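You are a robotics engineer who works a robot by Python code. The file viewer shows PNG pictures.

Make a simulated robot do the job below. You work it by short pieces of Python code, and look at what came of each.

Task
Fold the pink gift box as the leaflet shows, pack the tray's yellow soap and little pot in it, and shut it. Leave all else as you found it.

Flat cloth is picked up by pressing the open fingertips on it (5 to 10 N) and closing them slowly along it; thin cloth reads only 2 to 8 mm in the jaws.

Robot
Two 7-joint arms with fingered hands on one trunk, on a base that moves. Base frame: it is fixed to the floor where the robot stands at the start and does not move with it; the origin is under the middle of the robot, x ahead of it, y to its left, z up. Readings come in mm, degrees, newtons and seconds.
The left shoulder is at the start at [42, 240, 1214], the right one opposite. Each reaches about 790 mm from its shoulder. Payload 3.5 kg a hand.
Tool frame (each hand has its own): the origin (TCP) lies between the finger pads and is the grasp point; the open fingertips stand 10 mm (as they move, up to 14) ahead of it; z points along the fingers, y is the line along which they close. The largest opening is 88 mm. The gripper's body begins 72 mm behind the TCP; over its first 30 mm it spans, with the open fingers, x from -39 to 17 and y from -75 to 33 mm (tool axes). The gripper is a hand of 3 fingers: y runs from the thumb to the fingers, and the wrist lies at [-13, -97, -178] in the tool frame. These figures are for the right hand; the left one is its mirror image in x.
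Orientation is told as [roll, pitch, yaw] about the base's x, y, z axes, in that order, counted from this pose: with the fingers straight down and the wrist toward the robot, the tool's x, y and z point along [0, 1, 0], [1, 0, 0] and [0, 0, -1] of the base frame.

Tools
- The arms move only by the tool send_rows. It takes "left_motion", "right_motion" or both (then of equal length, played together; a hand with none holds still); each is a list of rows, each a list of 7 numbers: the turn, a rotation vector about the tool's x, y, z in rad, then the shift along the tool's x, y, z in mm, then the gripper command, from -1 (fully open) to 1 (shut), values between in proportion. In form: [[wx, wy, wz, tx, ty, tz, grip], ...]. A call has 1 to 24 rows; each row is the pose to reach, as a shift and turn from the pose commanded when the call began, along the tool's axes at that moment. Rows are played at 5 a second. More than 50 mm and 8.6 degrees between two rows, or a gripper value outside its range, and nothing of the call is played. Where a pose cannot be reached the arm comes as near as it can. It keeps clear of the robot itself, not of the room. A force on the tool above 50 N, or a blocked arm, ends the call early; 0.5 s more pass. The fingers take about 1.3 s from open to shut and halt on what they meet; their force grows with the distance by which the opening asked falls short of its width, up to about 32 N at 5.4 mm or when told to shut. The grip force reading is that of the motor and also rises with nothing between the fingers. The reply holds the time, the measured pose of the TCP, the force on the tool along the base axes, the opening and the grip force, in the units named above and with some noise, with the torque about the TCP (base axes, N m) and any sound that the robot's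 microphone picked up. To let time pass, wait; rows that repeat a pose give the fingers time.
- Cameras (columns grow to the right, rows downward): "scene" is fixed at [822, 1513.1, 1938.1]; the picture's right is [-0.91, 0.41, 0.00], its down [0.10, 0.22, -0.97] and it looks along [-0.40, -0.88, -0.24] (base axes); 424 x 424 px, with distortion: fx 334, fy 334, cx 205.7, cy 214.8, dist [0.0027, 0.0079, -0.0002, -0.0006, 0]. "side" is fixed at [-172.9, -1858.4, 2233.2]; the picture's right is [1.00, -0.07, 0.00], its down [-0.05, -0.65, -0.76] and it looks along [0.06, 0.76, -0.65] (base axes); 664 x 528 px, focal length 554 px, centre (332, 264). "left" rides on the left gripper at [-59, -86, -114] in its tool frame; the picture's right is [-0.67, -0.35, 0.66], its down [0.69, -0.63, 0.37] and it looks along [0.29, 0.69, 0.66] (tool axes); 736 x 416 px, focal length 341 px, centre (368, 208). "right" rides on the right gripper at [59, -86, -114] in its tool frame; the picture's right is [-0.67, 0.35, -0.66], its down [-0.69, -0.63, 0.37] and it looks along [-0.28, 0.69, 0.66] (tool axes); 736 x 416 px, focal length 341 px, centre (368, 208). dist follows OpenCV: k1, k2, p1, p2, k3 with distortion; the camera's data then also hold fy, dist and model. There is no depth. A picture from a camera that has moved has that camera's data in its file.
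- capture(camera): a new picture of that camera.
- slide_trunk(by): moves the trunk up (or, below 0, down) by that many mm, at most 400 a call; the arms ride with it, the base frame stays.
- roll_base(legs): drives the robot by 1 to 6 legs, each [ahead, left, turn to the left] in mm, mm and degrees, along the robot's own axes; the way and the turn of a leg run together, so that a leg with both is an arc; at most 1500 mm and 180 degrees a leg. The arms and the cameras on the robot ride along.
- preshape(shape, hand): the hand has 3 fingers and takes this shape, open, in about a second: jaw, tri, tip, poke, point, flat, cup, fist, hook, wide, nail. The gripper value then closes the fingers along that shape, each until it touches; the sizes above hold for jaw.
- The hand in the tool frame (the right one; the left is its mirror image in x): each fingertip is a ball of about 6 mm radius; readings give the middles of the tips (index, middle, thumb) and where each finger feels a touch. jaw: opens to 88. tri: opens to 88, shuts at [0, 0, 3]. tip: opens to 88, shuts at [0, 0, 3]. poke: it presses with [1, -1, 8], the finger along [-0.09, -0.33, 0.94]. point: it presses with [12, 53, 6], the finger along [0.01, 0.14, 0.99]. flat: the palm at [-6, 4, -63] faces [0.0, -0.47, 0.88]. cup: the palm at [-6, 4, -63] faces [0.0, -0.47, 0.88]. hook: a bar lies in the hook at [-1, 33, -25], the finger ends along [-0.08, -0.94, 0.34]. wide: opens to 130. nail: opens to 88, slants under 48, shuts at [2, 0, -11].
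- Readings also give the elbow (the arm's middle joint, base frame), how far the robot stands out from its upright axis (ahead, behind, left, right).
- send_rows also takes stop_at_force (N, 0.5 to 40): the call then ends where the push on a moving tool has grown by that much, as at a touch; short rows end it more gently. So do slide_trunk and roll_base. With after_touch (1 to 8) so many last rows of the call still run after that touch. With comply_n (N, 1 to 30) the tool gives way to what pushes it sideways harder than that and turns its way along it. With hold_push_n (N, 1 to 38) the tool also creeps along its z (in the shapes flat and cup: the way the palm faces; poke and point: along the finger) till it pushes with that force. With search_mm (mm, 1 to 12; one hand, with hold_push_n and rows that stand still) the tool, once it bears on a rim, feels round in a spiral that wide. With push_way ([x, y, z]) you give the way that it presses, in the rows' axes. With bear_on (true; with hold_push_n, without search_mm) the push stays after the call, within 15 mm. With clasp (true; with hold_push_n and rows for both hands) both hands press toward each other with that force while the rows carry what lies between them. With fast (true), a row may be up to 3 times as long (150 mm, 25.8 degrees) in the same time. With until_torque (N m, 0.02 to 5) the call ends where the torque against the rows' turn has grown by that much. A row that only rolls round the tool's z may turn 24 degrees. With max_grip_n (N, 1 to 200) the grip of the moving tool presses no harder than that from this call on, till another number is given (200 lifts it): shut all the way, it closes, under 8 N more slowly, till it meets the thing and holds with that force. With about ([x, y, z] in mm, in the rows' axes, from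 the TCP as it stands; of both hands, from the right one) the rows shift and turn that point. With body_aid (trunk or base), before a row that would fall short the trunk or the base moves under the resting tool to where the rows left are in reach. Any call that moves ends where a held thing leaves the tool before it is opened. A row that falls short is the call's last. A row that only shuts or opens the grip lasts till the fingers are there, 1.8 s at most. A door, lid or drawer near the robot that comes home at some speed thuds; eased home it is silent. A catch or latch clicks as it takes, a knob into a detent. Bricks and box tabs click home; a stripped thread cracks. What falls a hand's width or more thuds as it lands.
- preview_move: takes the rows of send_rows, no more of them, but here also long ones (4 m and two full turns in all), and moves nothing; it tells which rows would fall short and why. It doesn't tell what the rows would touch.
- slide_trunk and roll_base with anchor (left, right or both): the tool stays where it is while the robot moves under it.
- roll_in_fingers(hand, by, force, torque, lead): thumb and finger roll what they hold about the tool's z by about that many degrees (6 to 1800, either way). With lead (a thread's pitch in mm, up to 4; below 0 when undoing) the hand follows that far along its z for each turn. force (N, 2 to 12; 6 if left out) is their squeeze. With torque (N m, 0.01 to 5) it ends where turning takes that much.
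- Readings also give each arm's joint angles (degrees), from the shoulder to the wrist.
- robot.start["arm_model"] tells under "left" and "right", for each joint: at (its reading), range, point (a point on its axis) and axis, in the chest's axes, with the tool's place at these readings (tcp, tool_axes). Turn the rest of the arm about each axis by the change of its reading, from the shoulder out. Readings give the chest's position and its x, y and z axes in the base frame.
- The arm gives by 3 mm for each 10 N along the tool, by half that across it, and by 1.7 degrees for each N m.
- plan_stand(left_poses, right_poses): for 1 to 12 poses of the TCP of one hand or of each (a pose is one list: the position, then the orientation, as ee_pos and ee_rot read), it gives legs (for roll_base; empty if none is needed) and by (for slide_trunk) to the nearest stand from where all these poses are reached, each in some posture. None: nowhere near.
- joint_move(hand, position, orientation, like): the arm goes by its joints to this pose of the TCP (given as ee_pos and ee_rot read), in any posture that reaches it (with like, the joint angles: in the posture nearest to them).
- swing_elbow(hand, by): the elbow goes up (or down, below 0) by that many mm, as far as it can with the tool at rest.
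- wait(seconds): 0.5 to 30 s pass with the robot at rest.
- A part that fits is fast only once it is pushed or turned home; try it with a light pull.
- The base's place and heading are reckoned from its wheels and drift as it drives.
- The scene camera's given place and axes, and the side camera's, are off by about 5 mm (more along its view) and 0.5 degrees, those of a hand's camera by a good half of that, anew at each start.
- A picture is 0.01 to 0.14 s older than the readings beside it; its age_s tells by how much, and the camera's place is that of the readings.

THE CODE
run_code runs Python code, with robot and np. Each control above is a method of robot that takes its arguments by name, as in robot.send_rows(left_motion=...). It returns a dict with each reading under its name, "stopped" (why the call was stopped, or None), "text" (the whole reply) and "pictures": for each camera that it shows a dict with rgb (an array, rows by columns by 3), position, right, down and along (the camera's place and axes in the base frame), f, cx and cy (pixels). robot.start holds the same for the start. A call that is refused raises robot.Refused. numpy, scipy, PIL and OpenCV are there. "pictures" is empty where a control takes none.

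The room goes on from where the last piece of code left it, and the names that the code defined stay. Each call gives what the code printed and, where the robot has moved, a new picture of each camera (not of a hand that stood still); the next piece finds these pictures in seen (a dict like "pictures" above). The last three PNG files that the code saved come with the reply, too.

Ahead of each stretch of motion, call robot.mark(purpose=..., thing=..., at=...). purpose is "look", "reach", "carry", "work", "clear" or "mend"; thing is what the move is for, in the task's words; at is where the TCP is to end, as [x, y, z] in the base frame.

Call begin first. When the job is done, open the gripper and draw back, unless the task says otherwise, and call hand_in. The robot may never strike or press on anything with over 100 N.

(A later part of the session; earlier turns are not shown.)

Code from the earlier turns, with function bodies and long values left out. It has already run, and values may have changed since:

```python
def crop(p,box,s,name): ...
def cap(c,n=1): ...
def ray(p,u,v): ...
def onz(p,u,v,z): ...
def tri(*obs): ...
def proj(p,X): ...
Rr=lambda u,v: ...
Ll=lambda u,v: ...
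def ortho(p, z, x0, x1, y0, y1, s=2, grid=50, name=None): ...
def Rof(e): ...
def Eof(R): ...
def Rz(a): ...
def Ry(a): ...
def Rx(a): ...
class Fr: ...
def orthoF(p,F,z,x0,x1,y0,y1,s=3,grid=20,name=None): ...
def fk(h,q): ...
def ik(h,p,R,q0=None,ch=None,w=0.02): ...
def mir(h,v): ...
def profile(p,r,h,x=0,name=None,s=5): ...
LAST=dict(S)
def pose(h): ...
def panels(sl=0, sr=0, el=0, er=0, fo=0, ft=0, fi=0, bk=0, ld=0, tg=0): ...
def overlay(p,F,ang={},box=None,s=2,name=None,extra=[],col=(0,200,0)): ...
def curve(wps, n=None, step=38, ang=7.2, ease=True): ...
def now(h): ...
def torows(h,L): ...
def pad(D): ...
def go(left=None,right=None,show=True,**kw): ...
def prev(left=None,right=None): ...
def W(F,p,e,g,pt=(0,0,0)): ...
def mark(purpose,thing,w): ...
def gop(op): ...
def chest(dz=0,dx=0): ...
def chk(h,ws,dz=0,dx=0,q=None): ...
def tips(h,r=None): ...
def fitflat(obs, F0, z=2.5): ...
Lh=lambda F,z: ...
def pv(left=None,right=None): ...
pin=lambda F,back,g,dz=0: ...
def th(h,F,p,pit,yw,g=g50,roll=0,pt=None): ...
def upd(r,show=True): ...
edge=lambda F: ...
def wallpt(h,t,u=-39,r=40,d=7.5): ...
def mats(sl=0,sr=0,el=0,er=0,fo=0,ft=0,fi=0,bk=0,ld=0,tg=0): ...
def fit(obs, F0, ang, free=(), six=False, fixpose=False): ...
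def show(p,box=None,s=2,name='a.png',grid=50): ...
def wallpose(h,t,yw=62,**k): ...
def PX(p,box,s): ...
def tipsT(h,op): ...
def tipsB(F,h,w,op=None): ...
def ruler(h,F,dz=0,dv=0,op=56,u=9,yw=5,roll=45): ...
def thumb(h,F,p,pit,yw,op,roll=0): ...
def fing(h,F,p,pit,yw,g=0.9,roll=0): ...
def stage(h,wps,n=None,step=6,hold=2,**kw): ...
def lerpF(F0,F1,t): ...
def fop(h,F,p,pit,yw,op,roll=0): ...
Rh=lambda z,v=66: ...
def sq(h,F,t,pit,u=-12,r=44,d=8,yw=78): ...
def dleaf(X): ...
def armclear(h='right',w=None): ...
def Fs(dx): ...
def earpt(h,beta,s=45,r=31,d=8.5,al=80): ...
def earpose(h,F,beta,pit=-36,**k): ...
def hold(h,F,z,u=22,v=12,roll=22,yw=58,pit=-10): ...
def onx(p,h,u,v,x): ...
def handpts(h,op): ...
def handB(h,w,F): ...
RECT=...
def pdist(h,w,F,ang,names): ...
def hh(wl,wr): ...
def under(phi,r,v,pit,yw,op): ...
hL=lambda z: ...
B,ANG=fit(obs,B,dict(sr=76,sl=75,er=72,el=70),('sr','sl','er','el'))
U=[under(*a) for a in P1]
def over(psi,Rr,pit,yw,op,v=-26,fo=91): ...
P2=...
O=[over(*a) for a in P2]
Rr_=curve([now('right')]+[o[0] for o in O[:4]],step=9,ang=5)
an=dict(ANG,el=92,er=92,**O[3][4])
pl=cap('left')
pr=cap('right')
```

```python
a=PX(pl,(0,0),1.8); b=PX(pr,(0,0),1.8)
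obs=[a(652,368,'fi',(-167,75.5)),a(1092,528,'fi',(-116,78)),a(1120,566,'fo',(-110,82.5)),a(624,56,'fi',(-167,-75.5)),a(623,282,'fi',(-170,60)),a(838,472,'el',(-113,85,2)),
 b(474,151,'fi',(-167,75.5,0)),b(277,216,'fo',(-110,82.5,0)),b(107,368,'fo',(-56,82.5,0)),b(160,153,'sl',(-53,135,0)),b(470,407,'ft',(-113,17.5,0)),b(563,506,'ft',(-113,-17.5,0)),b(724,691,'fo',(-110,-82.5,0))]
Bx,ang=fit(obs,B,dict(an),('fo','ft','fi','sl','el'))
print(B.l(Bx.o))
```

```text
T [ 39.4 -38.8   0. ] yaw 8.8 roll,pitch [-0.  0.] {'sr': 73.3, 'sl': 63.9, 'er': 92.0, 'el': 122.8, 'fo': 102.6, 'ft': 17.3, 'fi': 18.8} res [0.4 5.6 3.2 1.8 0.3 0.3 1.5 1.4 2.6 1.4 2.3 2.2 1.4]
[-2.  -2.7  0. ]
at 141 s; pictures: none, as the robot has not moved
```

```python
P2=[(52,37,-31,12,48,-27,96),(68,37,-28,9,48,-27,91),(82,37,-25,7,47,-27,88.5)]
O=[over(*a) for a in P2]
for a,(w,d,n,c,an) in zip(P2,O): print(a,d,n,c,tipsB(B,'right',w).round().tolist(),'fo',pdist('right',w,B,an,['fo']))
Rr_=curve([now('right')]+[o[0] for o in O],step=6,ang=5)
go(right=Rr_+Rr_[-1:],stop_at_force=7); print(B.l(tips('right')))
an=dict(ANG,el=90,er=90,**O[-1][4])
pl=cap('left'); overlay(pl,B,an,s=1.8,name='a.png')
pr=cap('right'); overlay(pr,B,an,s=1.8,name='b.png');
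```

```text
(52, 37, -31, 12, 48, -27, 96) 8.5 m0.0 [-155.  -34.] [[-22.0, -21.0, 87.0], [-18.0, -34.0, 86.0], [-72.0, -35.0, 56.0]] fo (13.9, 'fo', 't0.0', [-109.0, -35.0])
(68, 37, -28, 9, 48, -27, 91) 8.0 m0.0 [-155.  -34.] [[-22.0, -21.0, 81.0], [-18.0, -34.0, 80.0], [-73.0, -33.0, 53.0]] fo (10.6, 'fo', 't0.0', [-108.0, -33.0])
(82, 37, -25, 7, 47, -27, 88.5) 7.75 m0.0 [-154.  -34.] [[-20.0, -20.0, 73.0], [-17.0, -34.0, 73.0], [-72.0, -31.0, 49.0]] fo (7.6, 'fo', 't0.0', [-104.0, -31.0])
left tcpB [14.1 19.1 14. ] F [ 2.1  3.1 17.7] op 5.1 touch [None, [12.3, 6.4, 10.2], None]
right tcpB [-46.1 -29.7  64.2] F [-1.4  0.8  4. ] op 46.4 touch [None, [-13.8, 29.5, 9.1], None]
clock: 142.3
[[-19.3 -22.3  72.6]
 [-17.3 -35.6  73.8]
 [-72.3 -32.9  48.7]]
at 142 s; pictures: scene, right, side, a.png, b.png
```

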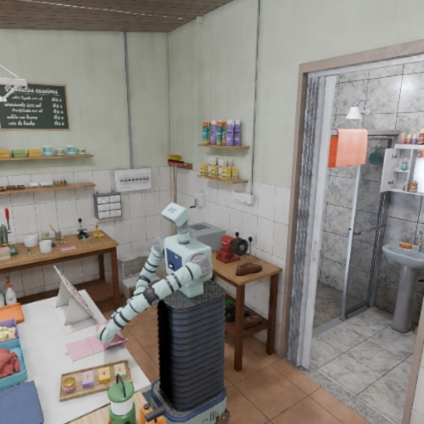

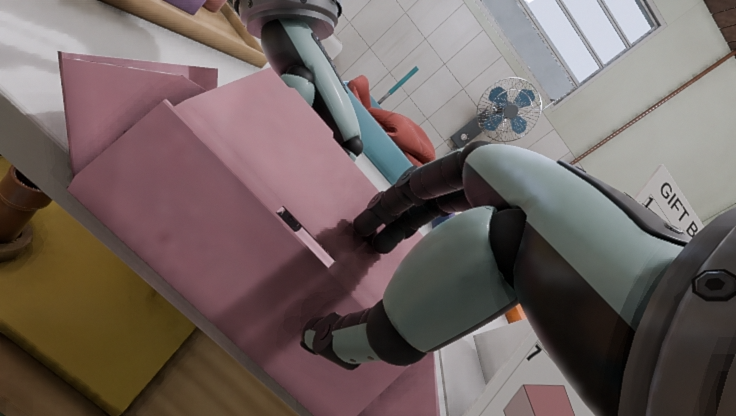

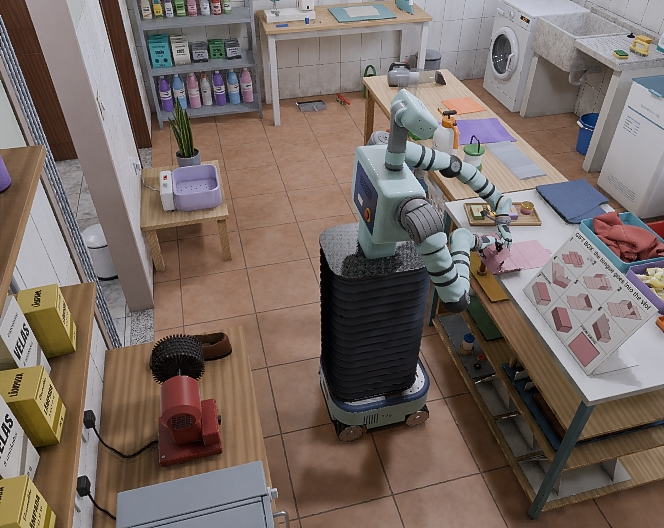

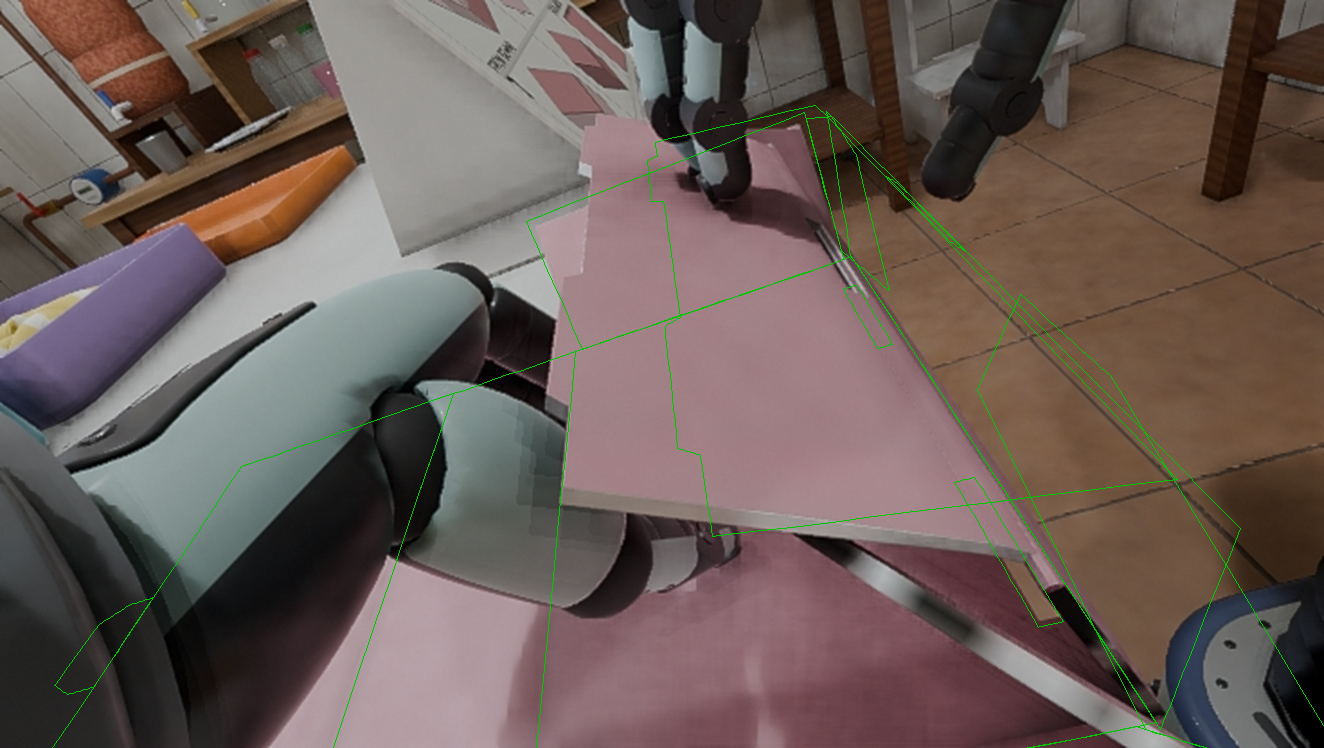

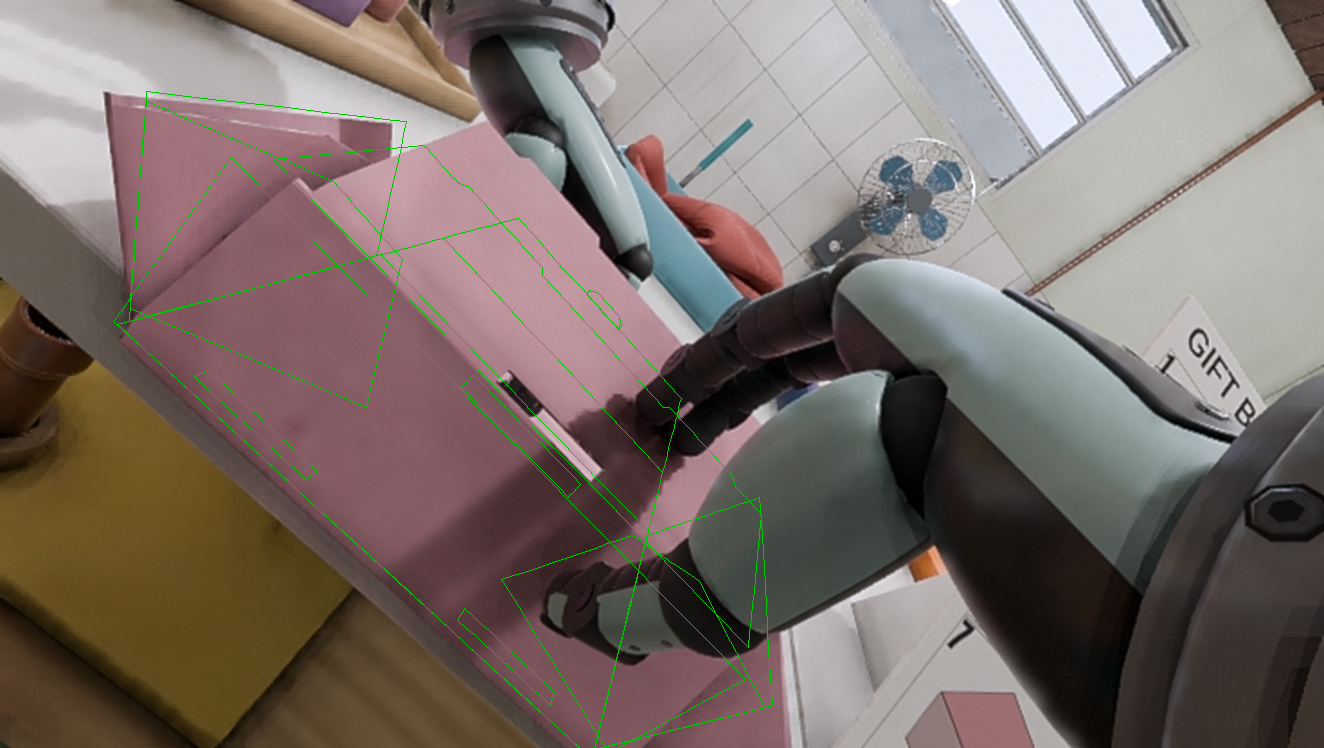

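```python
a=PX(pl,(0,0),1.8); b=PX(pr,(0,0),1.8)
obs=[a(562,496,'fi',(-167,75.5)),a(1030,559,'fi',(-116,78)),a(1054,588,'fo',(-110,82.5)),a(596,116,'fi',(-167,-75.5,0)),a(581,270,'fi',(-167,27,0)),a(799,126,'sr',(-53,-135)),a(530,221,'sr',(53.5,-135)),
 b(487,123,'fi',(-167,75.5,0)),b(298,181,'fo',(-110,82.5,0)),b(121,340,'fo',(-56,82.5,0)),b(108,93,'sl',(-53,135,0)),b(505,377,'ft',(-113,17.5,0)),b(598,476,'ft',(-113,-17.5,0)),b(328,135,'el',(-95,133)),b(391,123,'sl',(53.5,135))]
Bx,ang=fit(obs,B,dict(an,fo=108,el=130),('fo','ft','fi','sl','el','sr'))
print(B.l(Bx.o))
M=mats(**ang); print('tips on fi',[(np.linalg.inv(M['fi'])@np.r_[t,1])[:3].round(1).tolist() for t in Bx.l(tips('right'))]); print('crease2',M['fi']@[-116,0,1,1],'edge',M['fi']@[-170,0,1,1], 'ear tip',M['el']@[-113,123,1,1],M['el']@[-95,133,1,1]); print(pdist('left',now('left'),Bx,ang,['fi','el']))
overlay(pl,Bx,ang,s=1.8,name='a.png'); overlay(pr,Bx,ang,s=1.8,name='b.png');
```

```text
T [ 41.  -38.5   0. ] yaw 9.4 roll,pitch [-0.  0.] {'sr': 57.0, 'sl': 55.9, 'er': 90.0, 'el': 147.8, 'fo': 110.3, 'ft': 9.8, 'fi': 32.2} res [1.5 6.5 3.  0.2 0.9 3.3 2.  2.8 1.5 2.  1.1 2.  2.6 0.  1.6]
[-0.4 -2.4  0. ]
tips on fi [[-136.7, -19.6, -5.9], [-138.9, -32.9, -6.1], [-78.6, -29.5, -9.4]]
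crease2 [-34.3   0.   56.9   1. ] edge [13.5  0.  82.   1. ] ear tip [-2.2 78.3 53.3  1. ] [-17.5  91.8  56.2   1. ]
(8.5, 'fi', 't3.6', [-168.0, 61.0])
at 142 s; pictures: a.png, b.png
```

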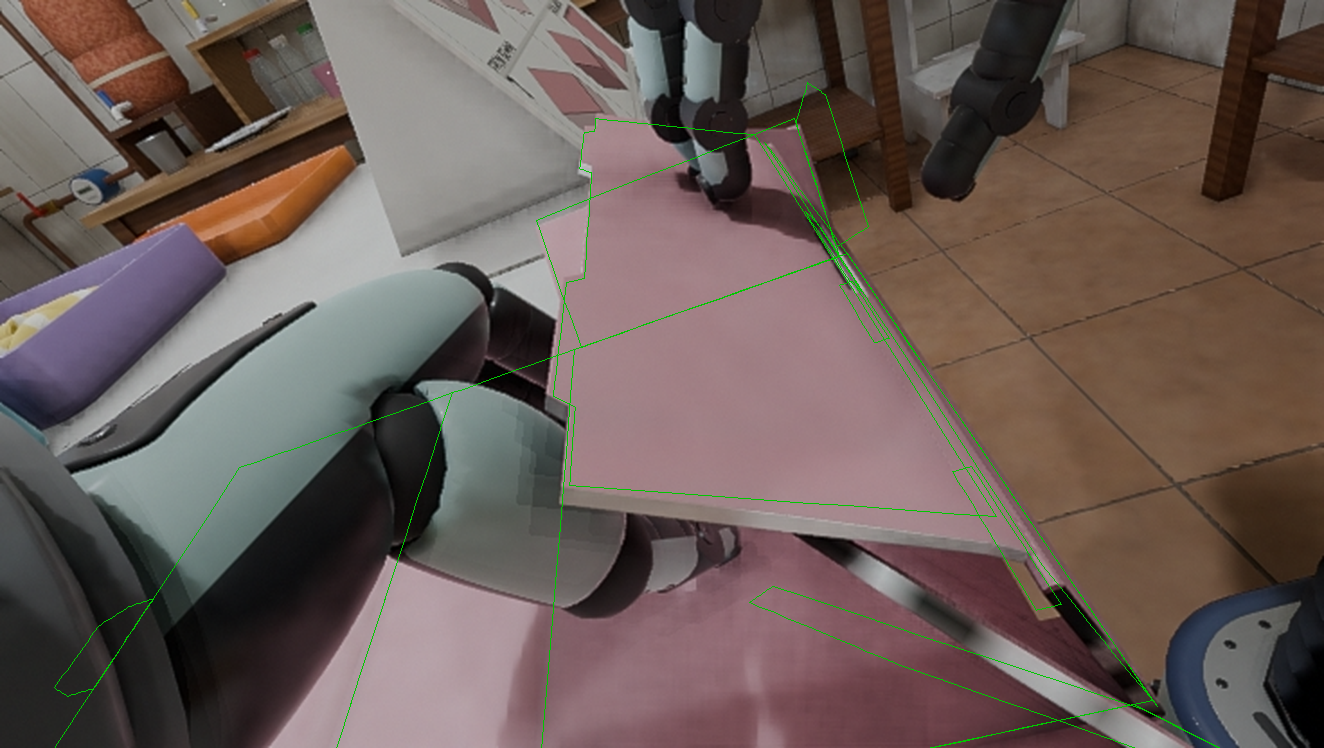

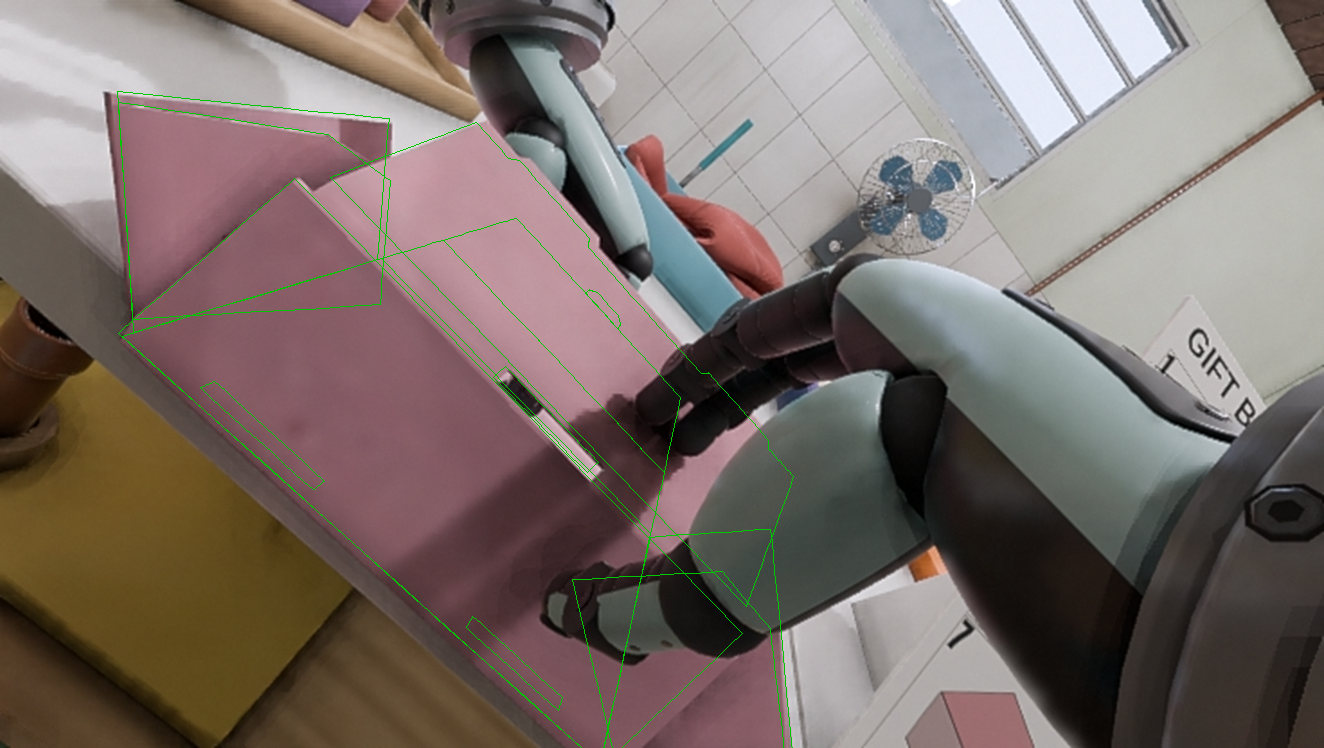

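```python
B=Fr(B.w([-0.5,-1.5,0]),B.yaw+0.3)
w=fop('right',B,(-50,-27,91),-36,14,48)
Rr_=curve([now('right'),fop('right',B,(-30,-27,84),-30,10,48),w],step=8)
mark('mend','front wall of the gift box',w)
go(right=Rr_+Rr_[-1:]); print(B.l(tips('right')))
an=dict(sr=70,sl=62,el=86,er=86,fo=84,ft=14,fi=20)
pl=cap('left'); overlay(pl,B,an,s=1.8,name='a.png')
pr=cap('right'); overlay(pr,B,an,s=1.8,name='b.png');
```

```text
left tcpB [15.1 20.  15.4] F [ 1.3  2.  19.1] op 5.0 touch [None, [13.4, 7.5, 9.4], None]
right tcpB [-75.1 -31.3  72.9] F [-0.6 -0.4  0.6] op 47.6 touch [None, [-13.5, 36.4, 5.9], None]
clock: 144.6
[[-51.3 -21.2  86. ]
 [-48.  -33.8  87.9]
 [-97.6 -37.1  52.9]]
at 145 s; pictures: scene, right, side, a.png, b.png
```

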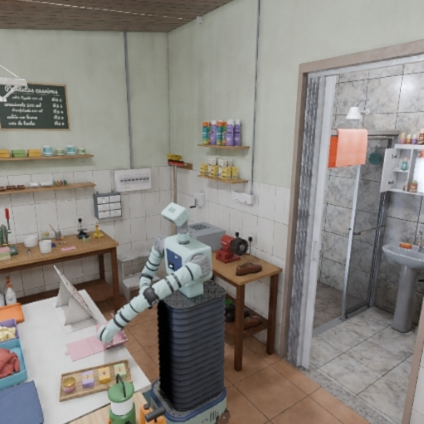

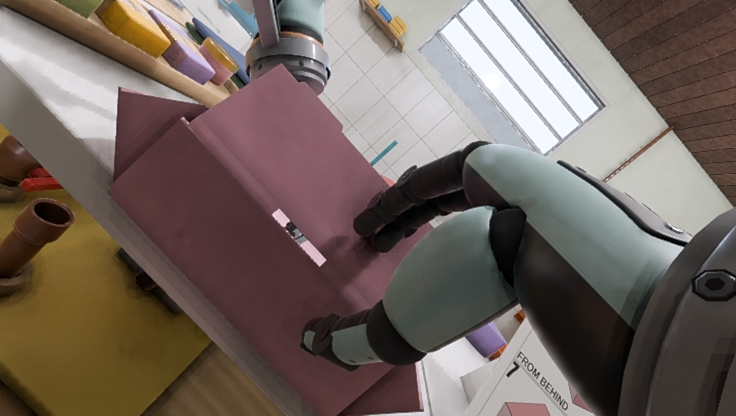

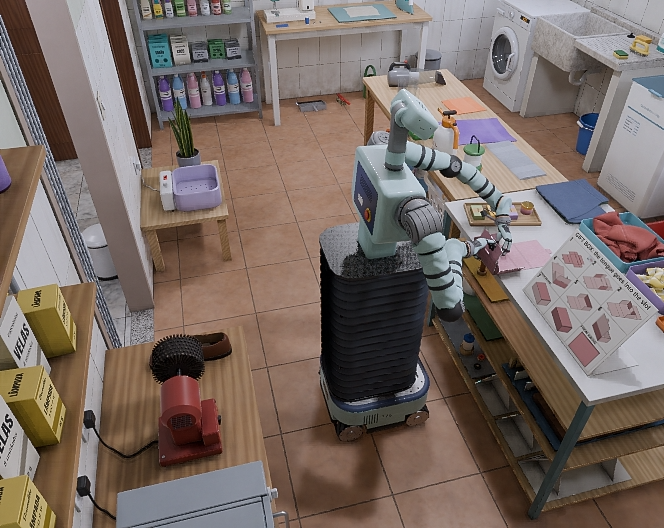

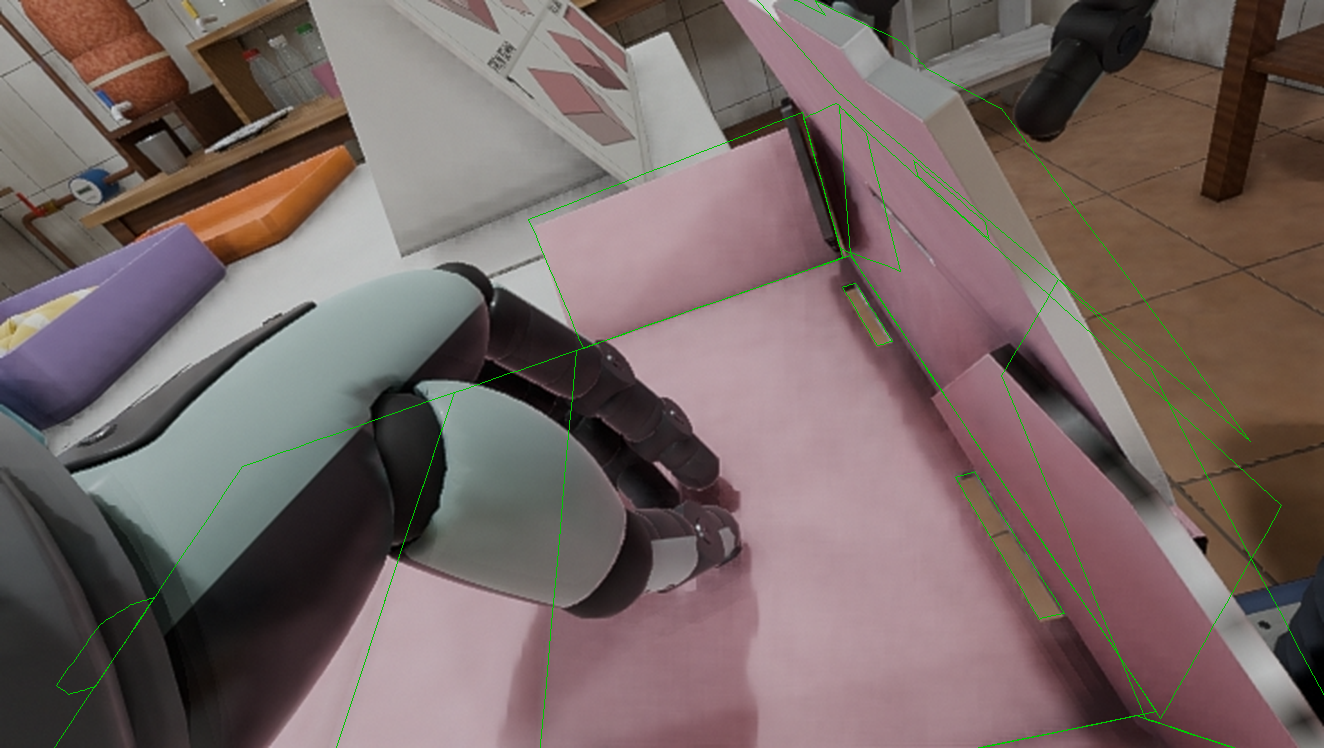

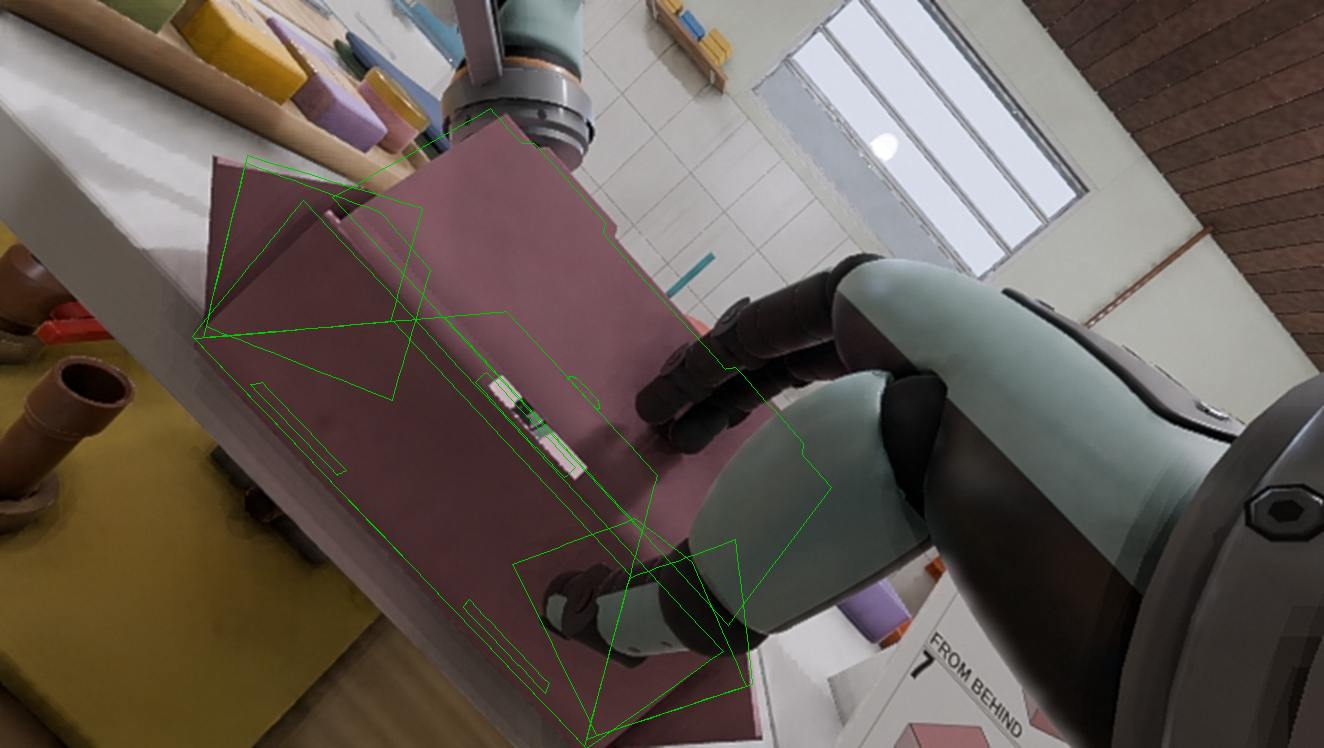

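```python
import inspect
from PIL import Image
pl=robot.capture(camera='left')['pictures']['left']
pr=robot.capture(camera='right')['pictures']['right']
ps=robot.capture(camera='side')['pictures']['side']
Image.fromarray(pl['rgb']).resize((1472,832),Image.BICUBIC).save('l.png')
Image.fromarray(pr['rgb']).resize((1472,832),Image.BICUBIC).save('r.png')
Image.fromarray(ps['rgb']).resize((1328,1056),Image.BICUBIC).save('s.png')
```

```text
at 145 s; pictures: l.png, r.png, s.png
```

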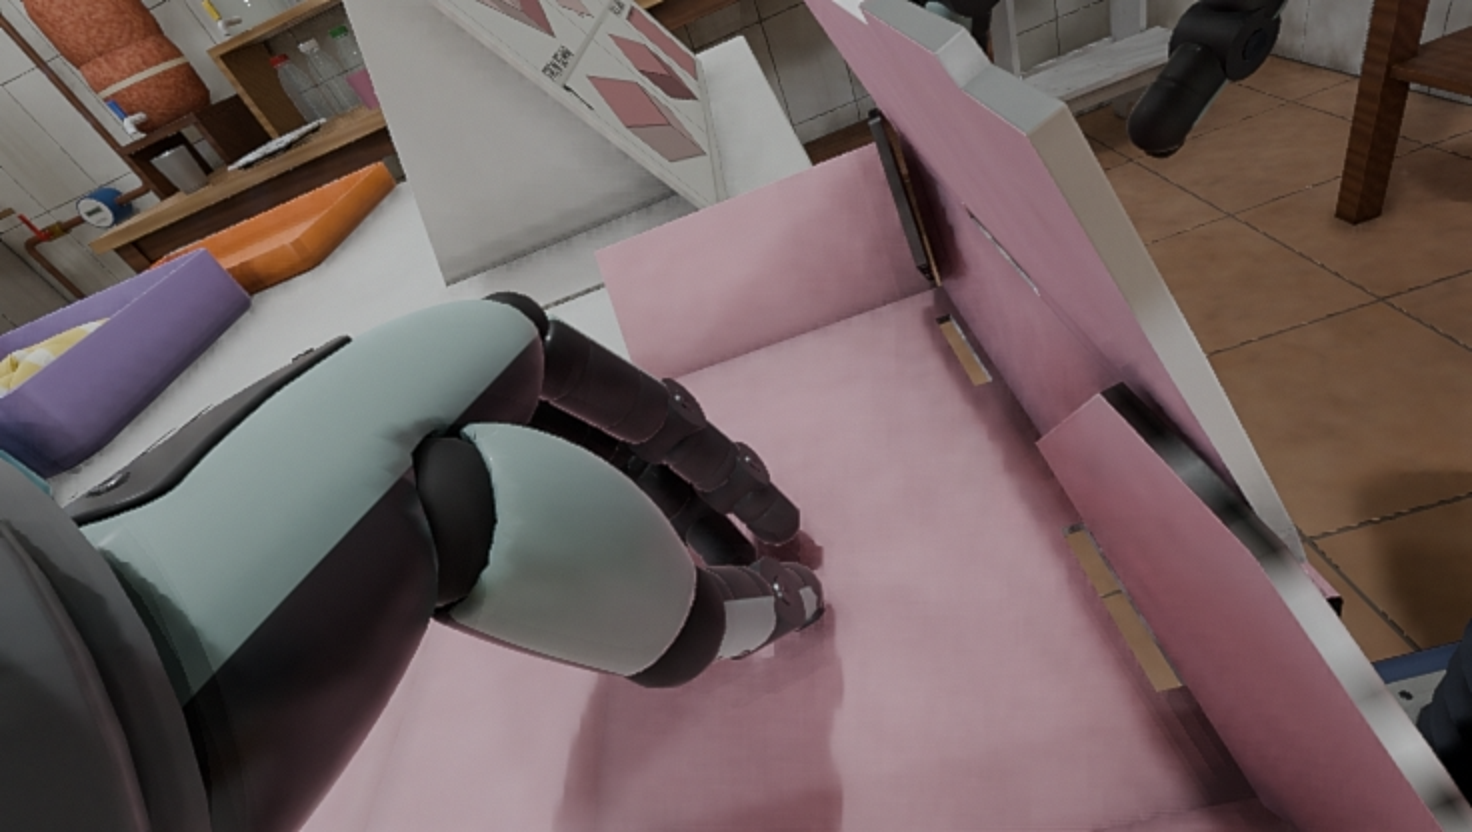

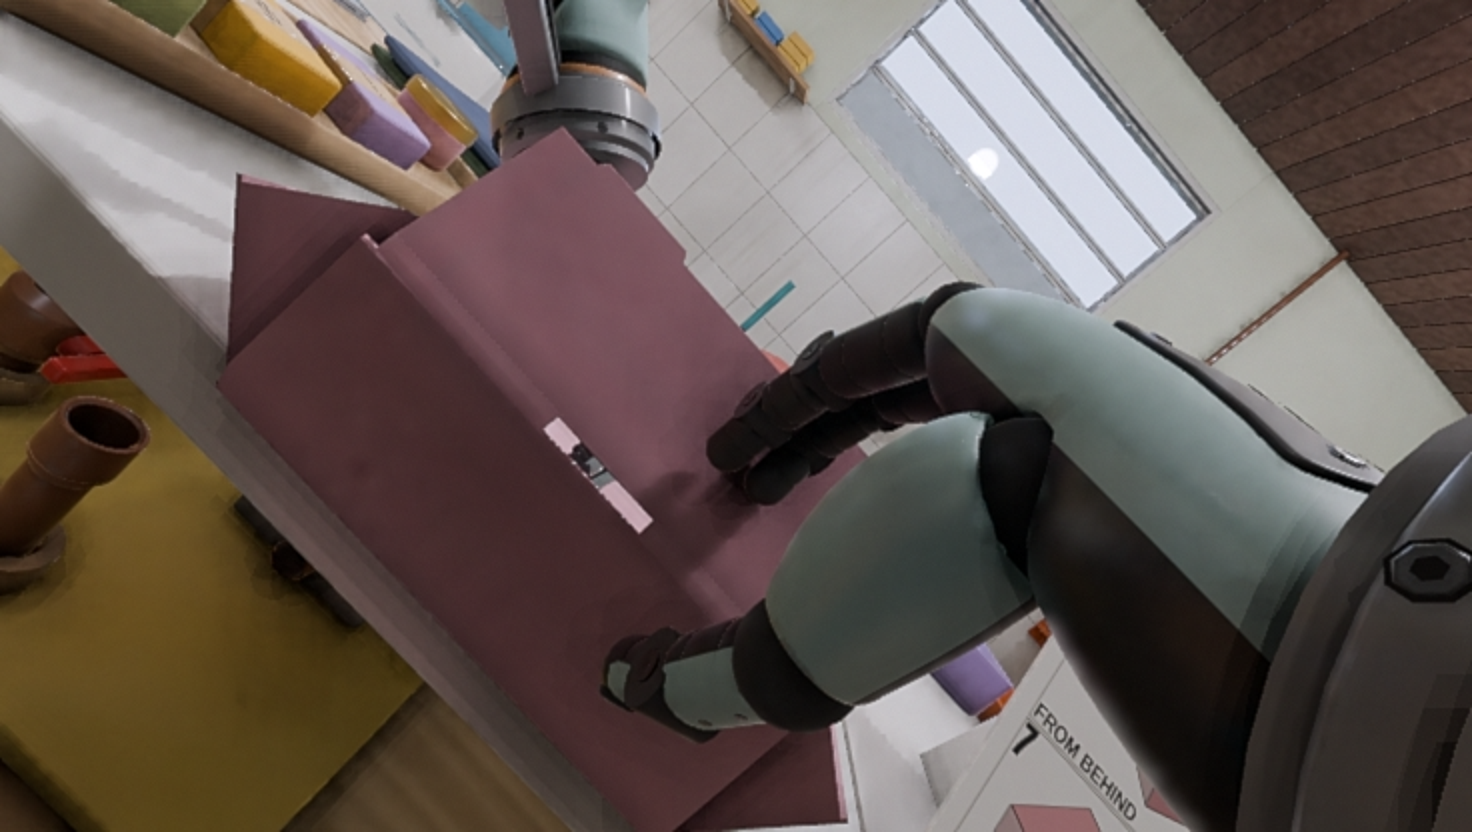

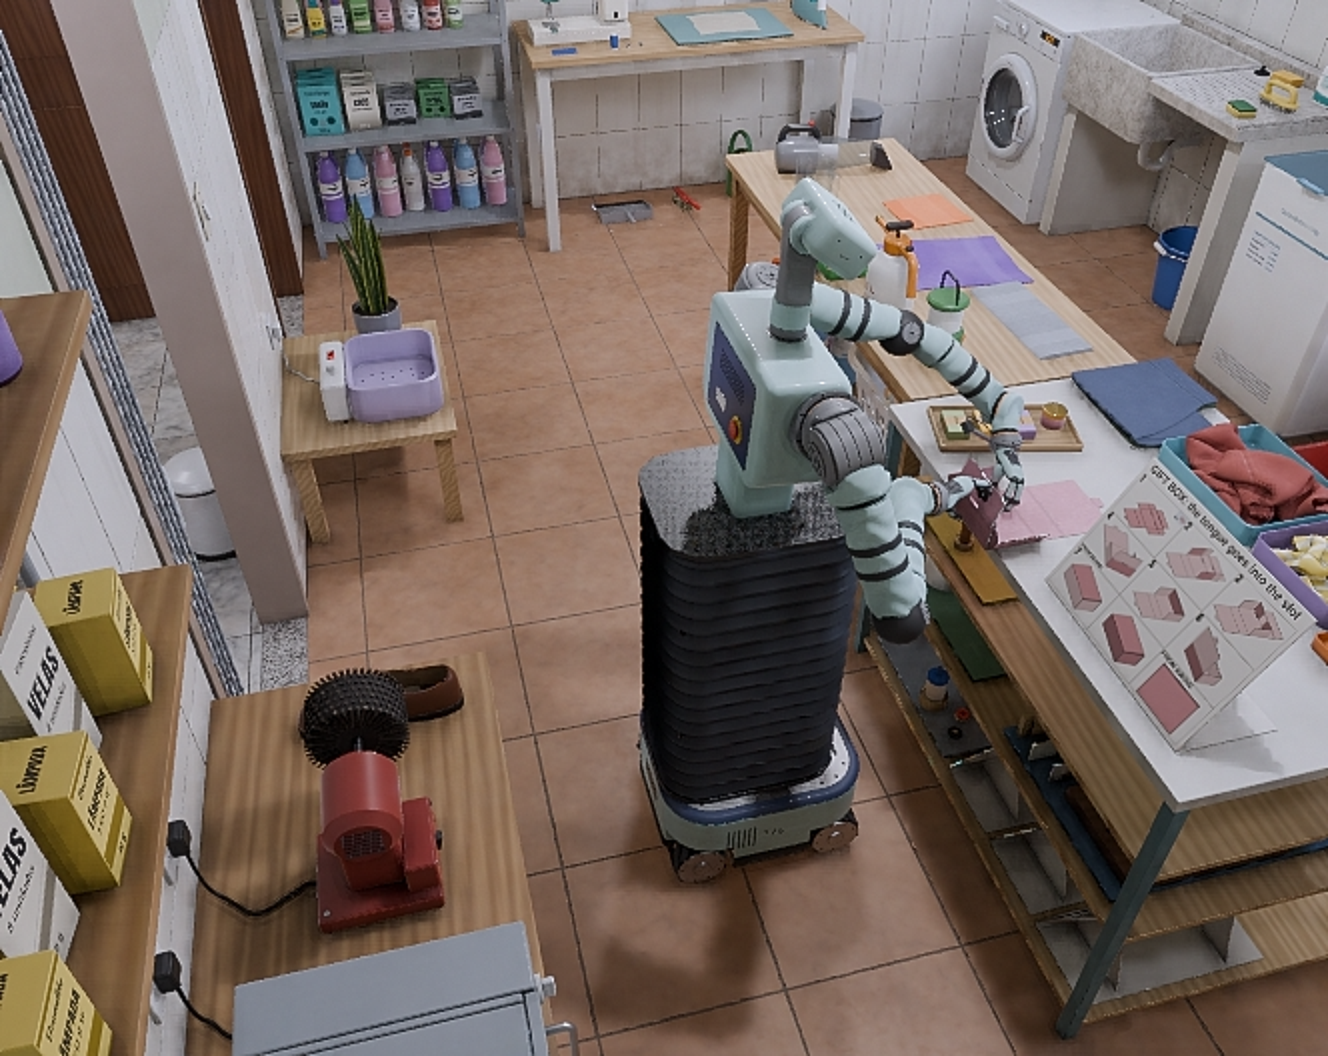

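```python
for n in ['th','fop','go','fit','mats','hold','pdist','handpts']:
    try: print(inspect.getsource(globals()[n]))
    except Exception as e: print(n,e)
A=dict(sl=55,sr=60,el=100,er=100,fo=91,ft=10,fi=10)
overlay(pl,B,A,name='ol.png'); overlay(pr,B,A,name='or.png')
print(LAST['text'])
P=panels(**A); print(type(P), list(P.keys()) if isinstance(P,dict) else len(P))
M=mats(**A); print(type(M), list(M.keys()) if isinstance(M,dict) else len(M))
```

```text
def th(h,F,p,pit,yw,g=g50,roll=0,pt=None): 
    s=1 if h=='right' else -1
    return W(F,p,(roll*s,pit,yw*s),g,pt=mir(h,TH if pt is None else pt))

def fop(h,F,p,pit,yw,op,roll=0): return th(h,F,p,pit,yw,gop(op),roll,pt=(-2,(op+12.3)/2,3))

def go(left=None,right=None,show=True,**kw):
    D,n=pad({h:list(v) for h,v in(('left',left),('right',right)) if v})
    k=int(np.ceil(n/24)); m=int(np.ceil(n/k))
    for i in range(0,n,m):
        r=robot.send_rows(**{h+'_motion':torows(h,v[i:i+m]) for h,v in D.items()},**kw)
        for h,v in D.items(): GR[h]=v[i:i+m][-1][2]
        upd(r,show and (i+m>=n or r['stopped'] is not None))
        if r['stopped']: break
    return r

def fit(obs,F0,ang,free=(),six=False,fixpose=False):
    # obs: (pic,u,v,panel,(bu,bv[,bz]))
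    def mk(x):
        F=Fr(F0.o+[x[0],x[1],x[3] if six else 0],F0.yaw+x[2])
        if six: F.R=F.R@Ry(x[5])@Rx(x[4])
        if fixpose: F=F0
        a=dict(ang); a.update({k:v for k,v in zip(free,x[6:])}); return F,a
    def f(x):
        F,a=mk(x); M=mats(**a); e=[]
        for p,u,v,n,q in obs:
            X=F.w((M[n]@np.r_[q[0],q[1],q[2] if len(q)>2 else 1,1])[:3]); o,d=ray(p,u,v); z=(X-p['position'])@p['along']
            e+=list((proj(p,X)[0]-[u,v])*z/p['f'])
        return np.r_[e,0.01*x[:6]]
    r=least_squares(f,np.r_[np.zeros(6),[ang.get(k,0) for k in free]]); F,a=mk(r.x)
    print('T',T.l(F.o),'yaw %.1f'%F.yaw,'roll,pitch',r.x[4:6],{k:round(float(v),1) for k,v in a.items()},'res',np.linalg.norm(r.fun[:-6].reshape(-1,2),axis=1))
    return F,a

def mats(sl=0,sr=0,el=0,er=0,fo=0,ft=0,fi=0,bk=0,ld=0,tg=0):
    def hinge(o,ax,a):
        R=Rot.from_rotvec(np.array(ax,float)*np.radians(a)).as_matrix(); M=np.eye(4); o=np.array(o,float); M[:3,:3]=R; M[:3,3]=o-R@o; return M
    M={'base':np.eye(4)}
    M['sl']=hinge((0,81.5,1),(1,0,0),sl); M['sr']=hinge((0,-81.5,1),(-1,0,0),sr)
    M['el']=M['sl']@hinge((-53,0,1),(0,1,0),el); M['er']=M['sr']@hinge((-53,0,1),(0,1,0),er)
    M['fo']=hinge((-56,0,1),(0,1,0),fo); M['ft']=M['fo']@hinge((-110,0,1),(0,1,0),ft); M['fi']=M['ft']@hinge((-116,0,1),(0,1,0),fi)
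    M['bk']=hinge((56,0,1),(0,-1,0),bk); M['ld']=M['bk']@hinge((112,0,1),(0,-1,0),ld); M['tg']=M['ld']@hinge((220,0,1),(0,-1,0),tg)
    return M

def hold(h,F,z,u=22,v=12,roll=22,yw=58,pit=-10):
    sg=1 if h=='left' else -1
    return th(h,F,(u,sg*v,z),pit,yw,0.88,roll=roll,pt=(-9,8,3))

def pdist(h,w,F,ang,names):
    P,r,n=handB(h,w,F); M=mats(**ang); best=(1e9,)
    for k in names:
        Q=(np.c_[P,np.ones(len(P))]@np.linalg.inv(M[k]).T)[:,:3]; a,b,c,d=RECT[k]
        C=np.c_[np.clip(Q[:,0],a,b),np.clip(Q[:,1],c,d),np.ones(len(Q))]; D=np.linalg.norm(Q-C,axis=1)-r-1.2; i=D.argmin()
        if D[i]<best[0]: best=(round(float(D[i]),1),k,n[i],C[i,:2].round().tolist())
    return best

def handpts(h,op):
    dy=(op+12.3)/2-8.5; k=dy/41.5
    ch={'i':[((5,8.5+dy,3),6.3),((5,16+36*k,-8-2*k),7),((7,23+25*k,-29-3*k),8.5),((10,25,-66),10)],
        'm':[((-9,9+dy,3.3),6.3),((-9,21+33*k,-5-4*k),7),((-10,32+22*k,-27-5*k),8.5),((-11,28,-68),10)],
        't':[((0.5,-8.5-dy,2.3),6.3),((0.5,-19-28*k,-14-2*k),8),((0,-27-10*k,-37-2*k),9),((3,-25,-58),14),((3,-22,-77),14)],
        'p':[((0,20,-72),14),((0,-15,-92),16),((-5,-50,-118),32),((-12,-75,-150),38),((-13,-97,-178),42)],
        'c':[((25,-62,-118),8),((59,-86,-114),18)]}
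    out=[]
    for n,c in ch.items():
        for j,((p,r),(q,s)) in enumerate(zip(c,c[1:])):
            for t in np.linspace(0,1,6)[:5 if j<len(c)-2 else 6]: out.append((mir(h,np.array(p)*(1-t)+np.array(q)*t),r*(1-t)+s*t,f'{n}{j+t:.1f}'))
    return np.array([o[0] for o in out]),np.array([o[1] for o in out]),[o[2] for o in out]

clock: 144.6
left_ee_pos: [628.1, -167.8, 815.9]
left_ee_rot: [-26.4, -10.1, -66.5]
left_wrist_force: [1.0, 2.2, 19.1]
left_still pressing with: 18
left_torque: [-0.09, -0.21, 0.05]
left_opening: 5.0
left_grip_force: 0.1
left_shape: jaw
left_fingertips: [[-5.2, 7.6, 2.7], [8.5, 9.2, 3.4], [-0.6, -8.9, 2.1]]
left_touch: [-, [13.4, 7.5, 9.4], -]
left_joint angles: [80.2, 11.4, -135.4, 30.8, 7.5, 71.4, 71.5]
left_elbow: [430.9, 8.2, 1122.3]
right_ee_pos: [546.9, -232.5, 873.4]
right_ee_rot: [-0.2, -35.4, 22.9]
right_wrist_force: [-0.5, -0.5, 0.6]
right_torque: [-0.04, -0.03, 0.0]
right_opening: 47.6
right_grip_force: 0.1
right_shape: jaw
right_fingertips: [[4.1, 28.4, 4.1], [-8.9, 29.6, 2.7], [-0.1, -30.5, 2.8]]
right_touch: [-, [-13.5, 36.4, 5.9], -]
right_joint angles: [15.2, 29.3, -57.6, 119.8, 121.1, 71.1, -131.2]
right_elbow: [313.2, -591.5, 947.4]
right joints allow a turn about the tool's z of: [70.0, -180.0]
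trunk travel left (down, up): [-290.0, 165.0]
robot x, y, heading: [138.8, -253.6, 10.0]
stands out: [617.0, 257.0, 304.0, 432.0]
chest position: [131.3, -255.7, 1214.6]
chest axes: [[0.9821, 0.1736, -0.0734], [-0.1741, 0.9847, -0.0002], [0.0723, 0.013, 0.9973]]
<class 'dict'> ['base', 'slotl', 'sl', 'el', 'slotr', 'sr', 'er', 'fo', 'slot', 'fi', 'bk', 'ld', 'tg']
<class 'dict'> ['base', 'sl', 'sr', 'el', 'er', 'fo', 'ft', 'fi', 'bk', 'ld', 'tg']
at 145 s; pictures: ol.png, or.png
```

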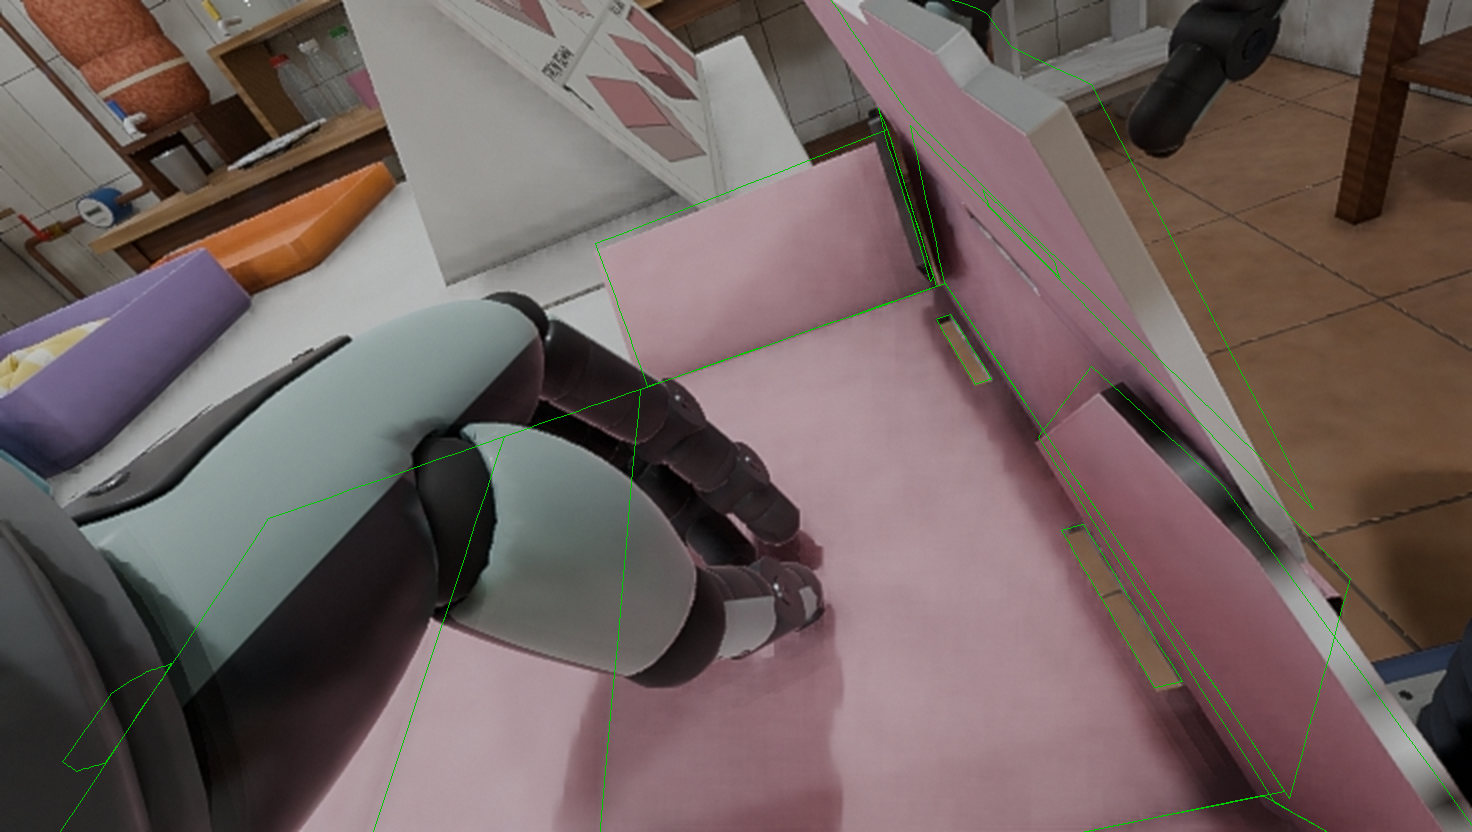

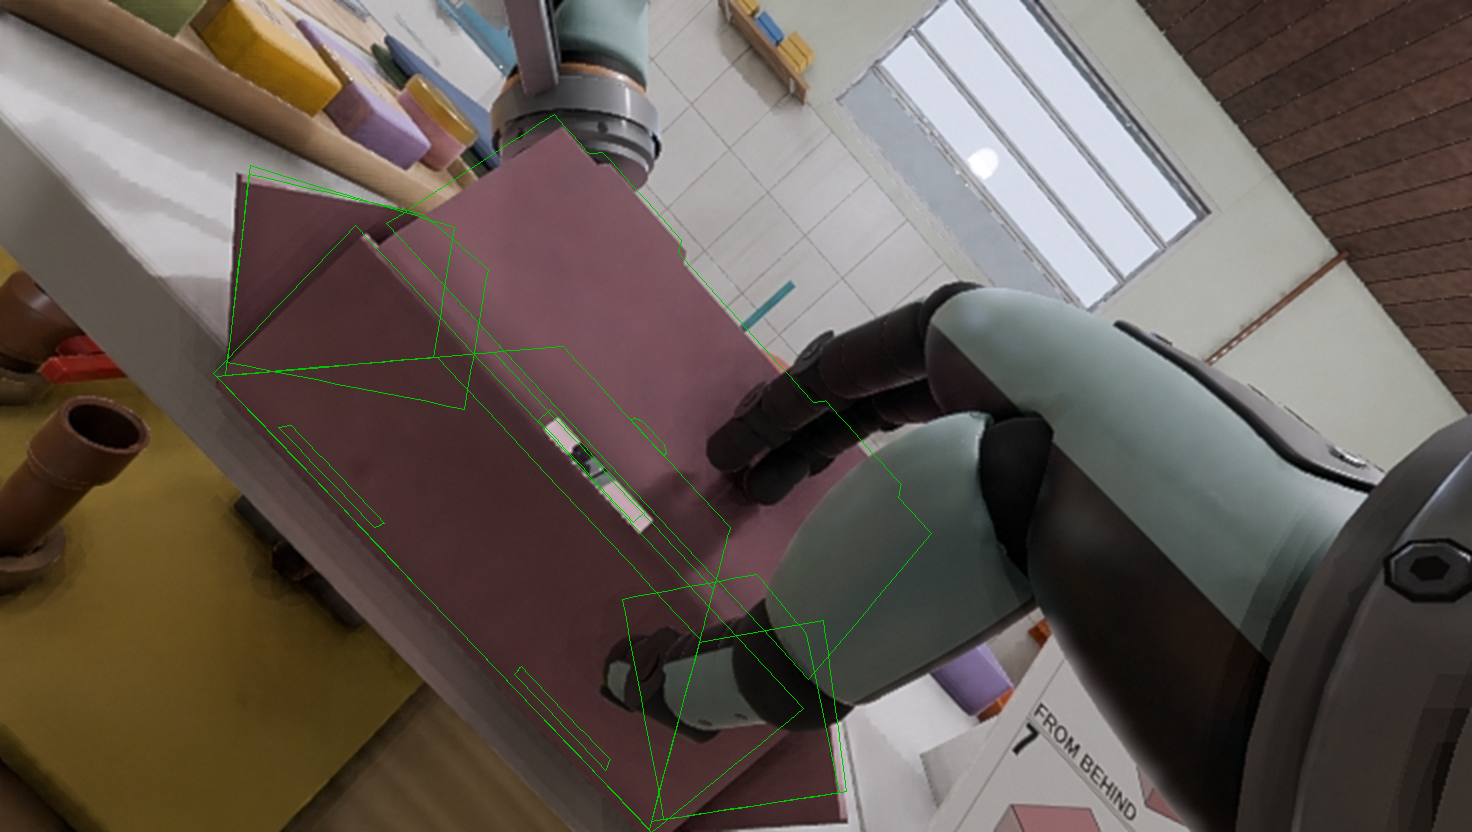

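```python
print(B.l(tips('right')).round(1), B.l(tips('left')).round(1))
w1=fop('right',B,(-85,-30,92),-36,27,48)
w2=fop('right',B,(-125,-38,92),-36,42,48)
rows=curve([now('right'),w1,w2],step=14)
print(len(rows),pv(right=rows)); print(armclear('right',w2))
# later flat poses
def flatp(p,pit,yw,roll=0,pt=(-2,76,-18)): return th('right',B,p,pit,yw,-1,roll,pt=pt)
for p,pit,yw in [((-93,-22,106),-52,42),((-37,-22,108),-48,38),((-5,-22,80),-36,35),((2,-22,58),-22,35)]:
    w=flatp(p,pit,yw); print(B.l(w[0]).round(),armclear('right',w),pv(right=[w]))
```

```text
[[-51.3 -21.2  86. ]
 [-48.  -33.8  87.9]
 [-97.6 -37.1  52.9]] [[11.4 11.3 16.6]
 [23.6 11.6 10.3]
 [11.6 27.8 12.3]]
7 7 rows: every row is in reach
([448, 394, 330, 292], [[-338.0, -481.0, 220.0], [-296.0, -402.0, 185.0], [-236.0, -218.0, 164.0], [-196.0, -184.0, 147.0]])
[-119.  -42.   35.] ([399, 343, 280, 246], [[-282.0, -455.0, 219.0], [-254.0, -388.0, 155.0], [-221.0, -218.0, 68.0], [-179.0, -182.0, 67.0]]) 1 rows: every row is in reach
[-68. -43.  39.] ([400, 334, 245, 211], [[-292.0, -444.0, 203.0], [-247.0, -378.0, 150.0], [-177.0, -208.0, 86.0], [-134.0, -175.0, 82.0]]) 1 rows: every row is in reach
[-48. -50.  21.] ([403, 333, 233, 196], [[-307.0, -429.0, 183.0], [-250.0, -363.0, 143.0], [-153.0, -199.0, 108.0], [-109.0, -169.0, 92.0]]) 1 rows: every row is in reach
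[-51. -57.  13.] ([379, 315, 235, 196], [[-261.0, -438.0, 216.0], [-209.0, -367.0, 178.0], [-134.0, -191.0, 141.0], [-95.0, -165.0, 113.0]]) 1 rows: every row is in reach
at 145 s; pictures: scene, side
```

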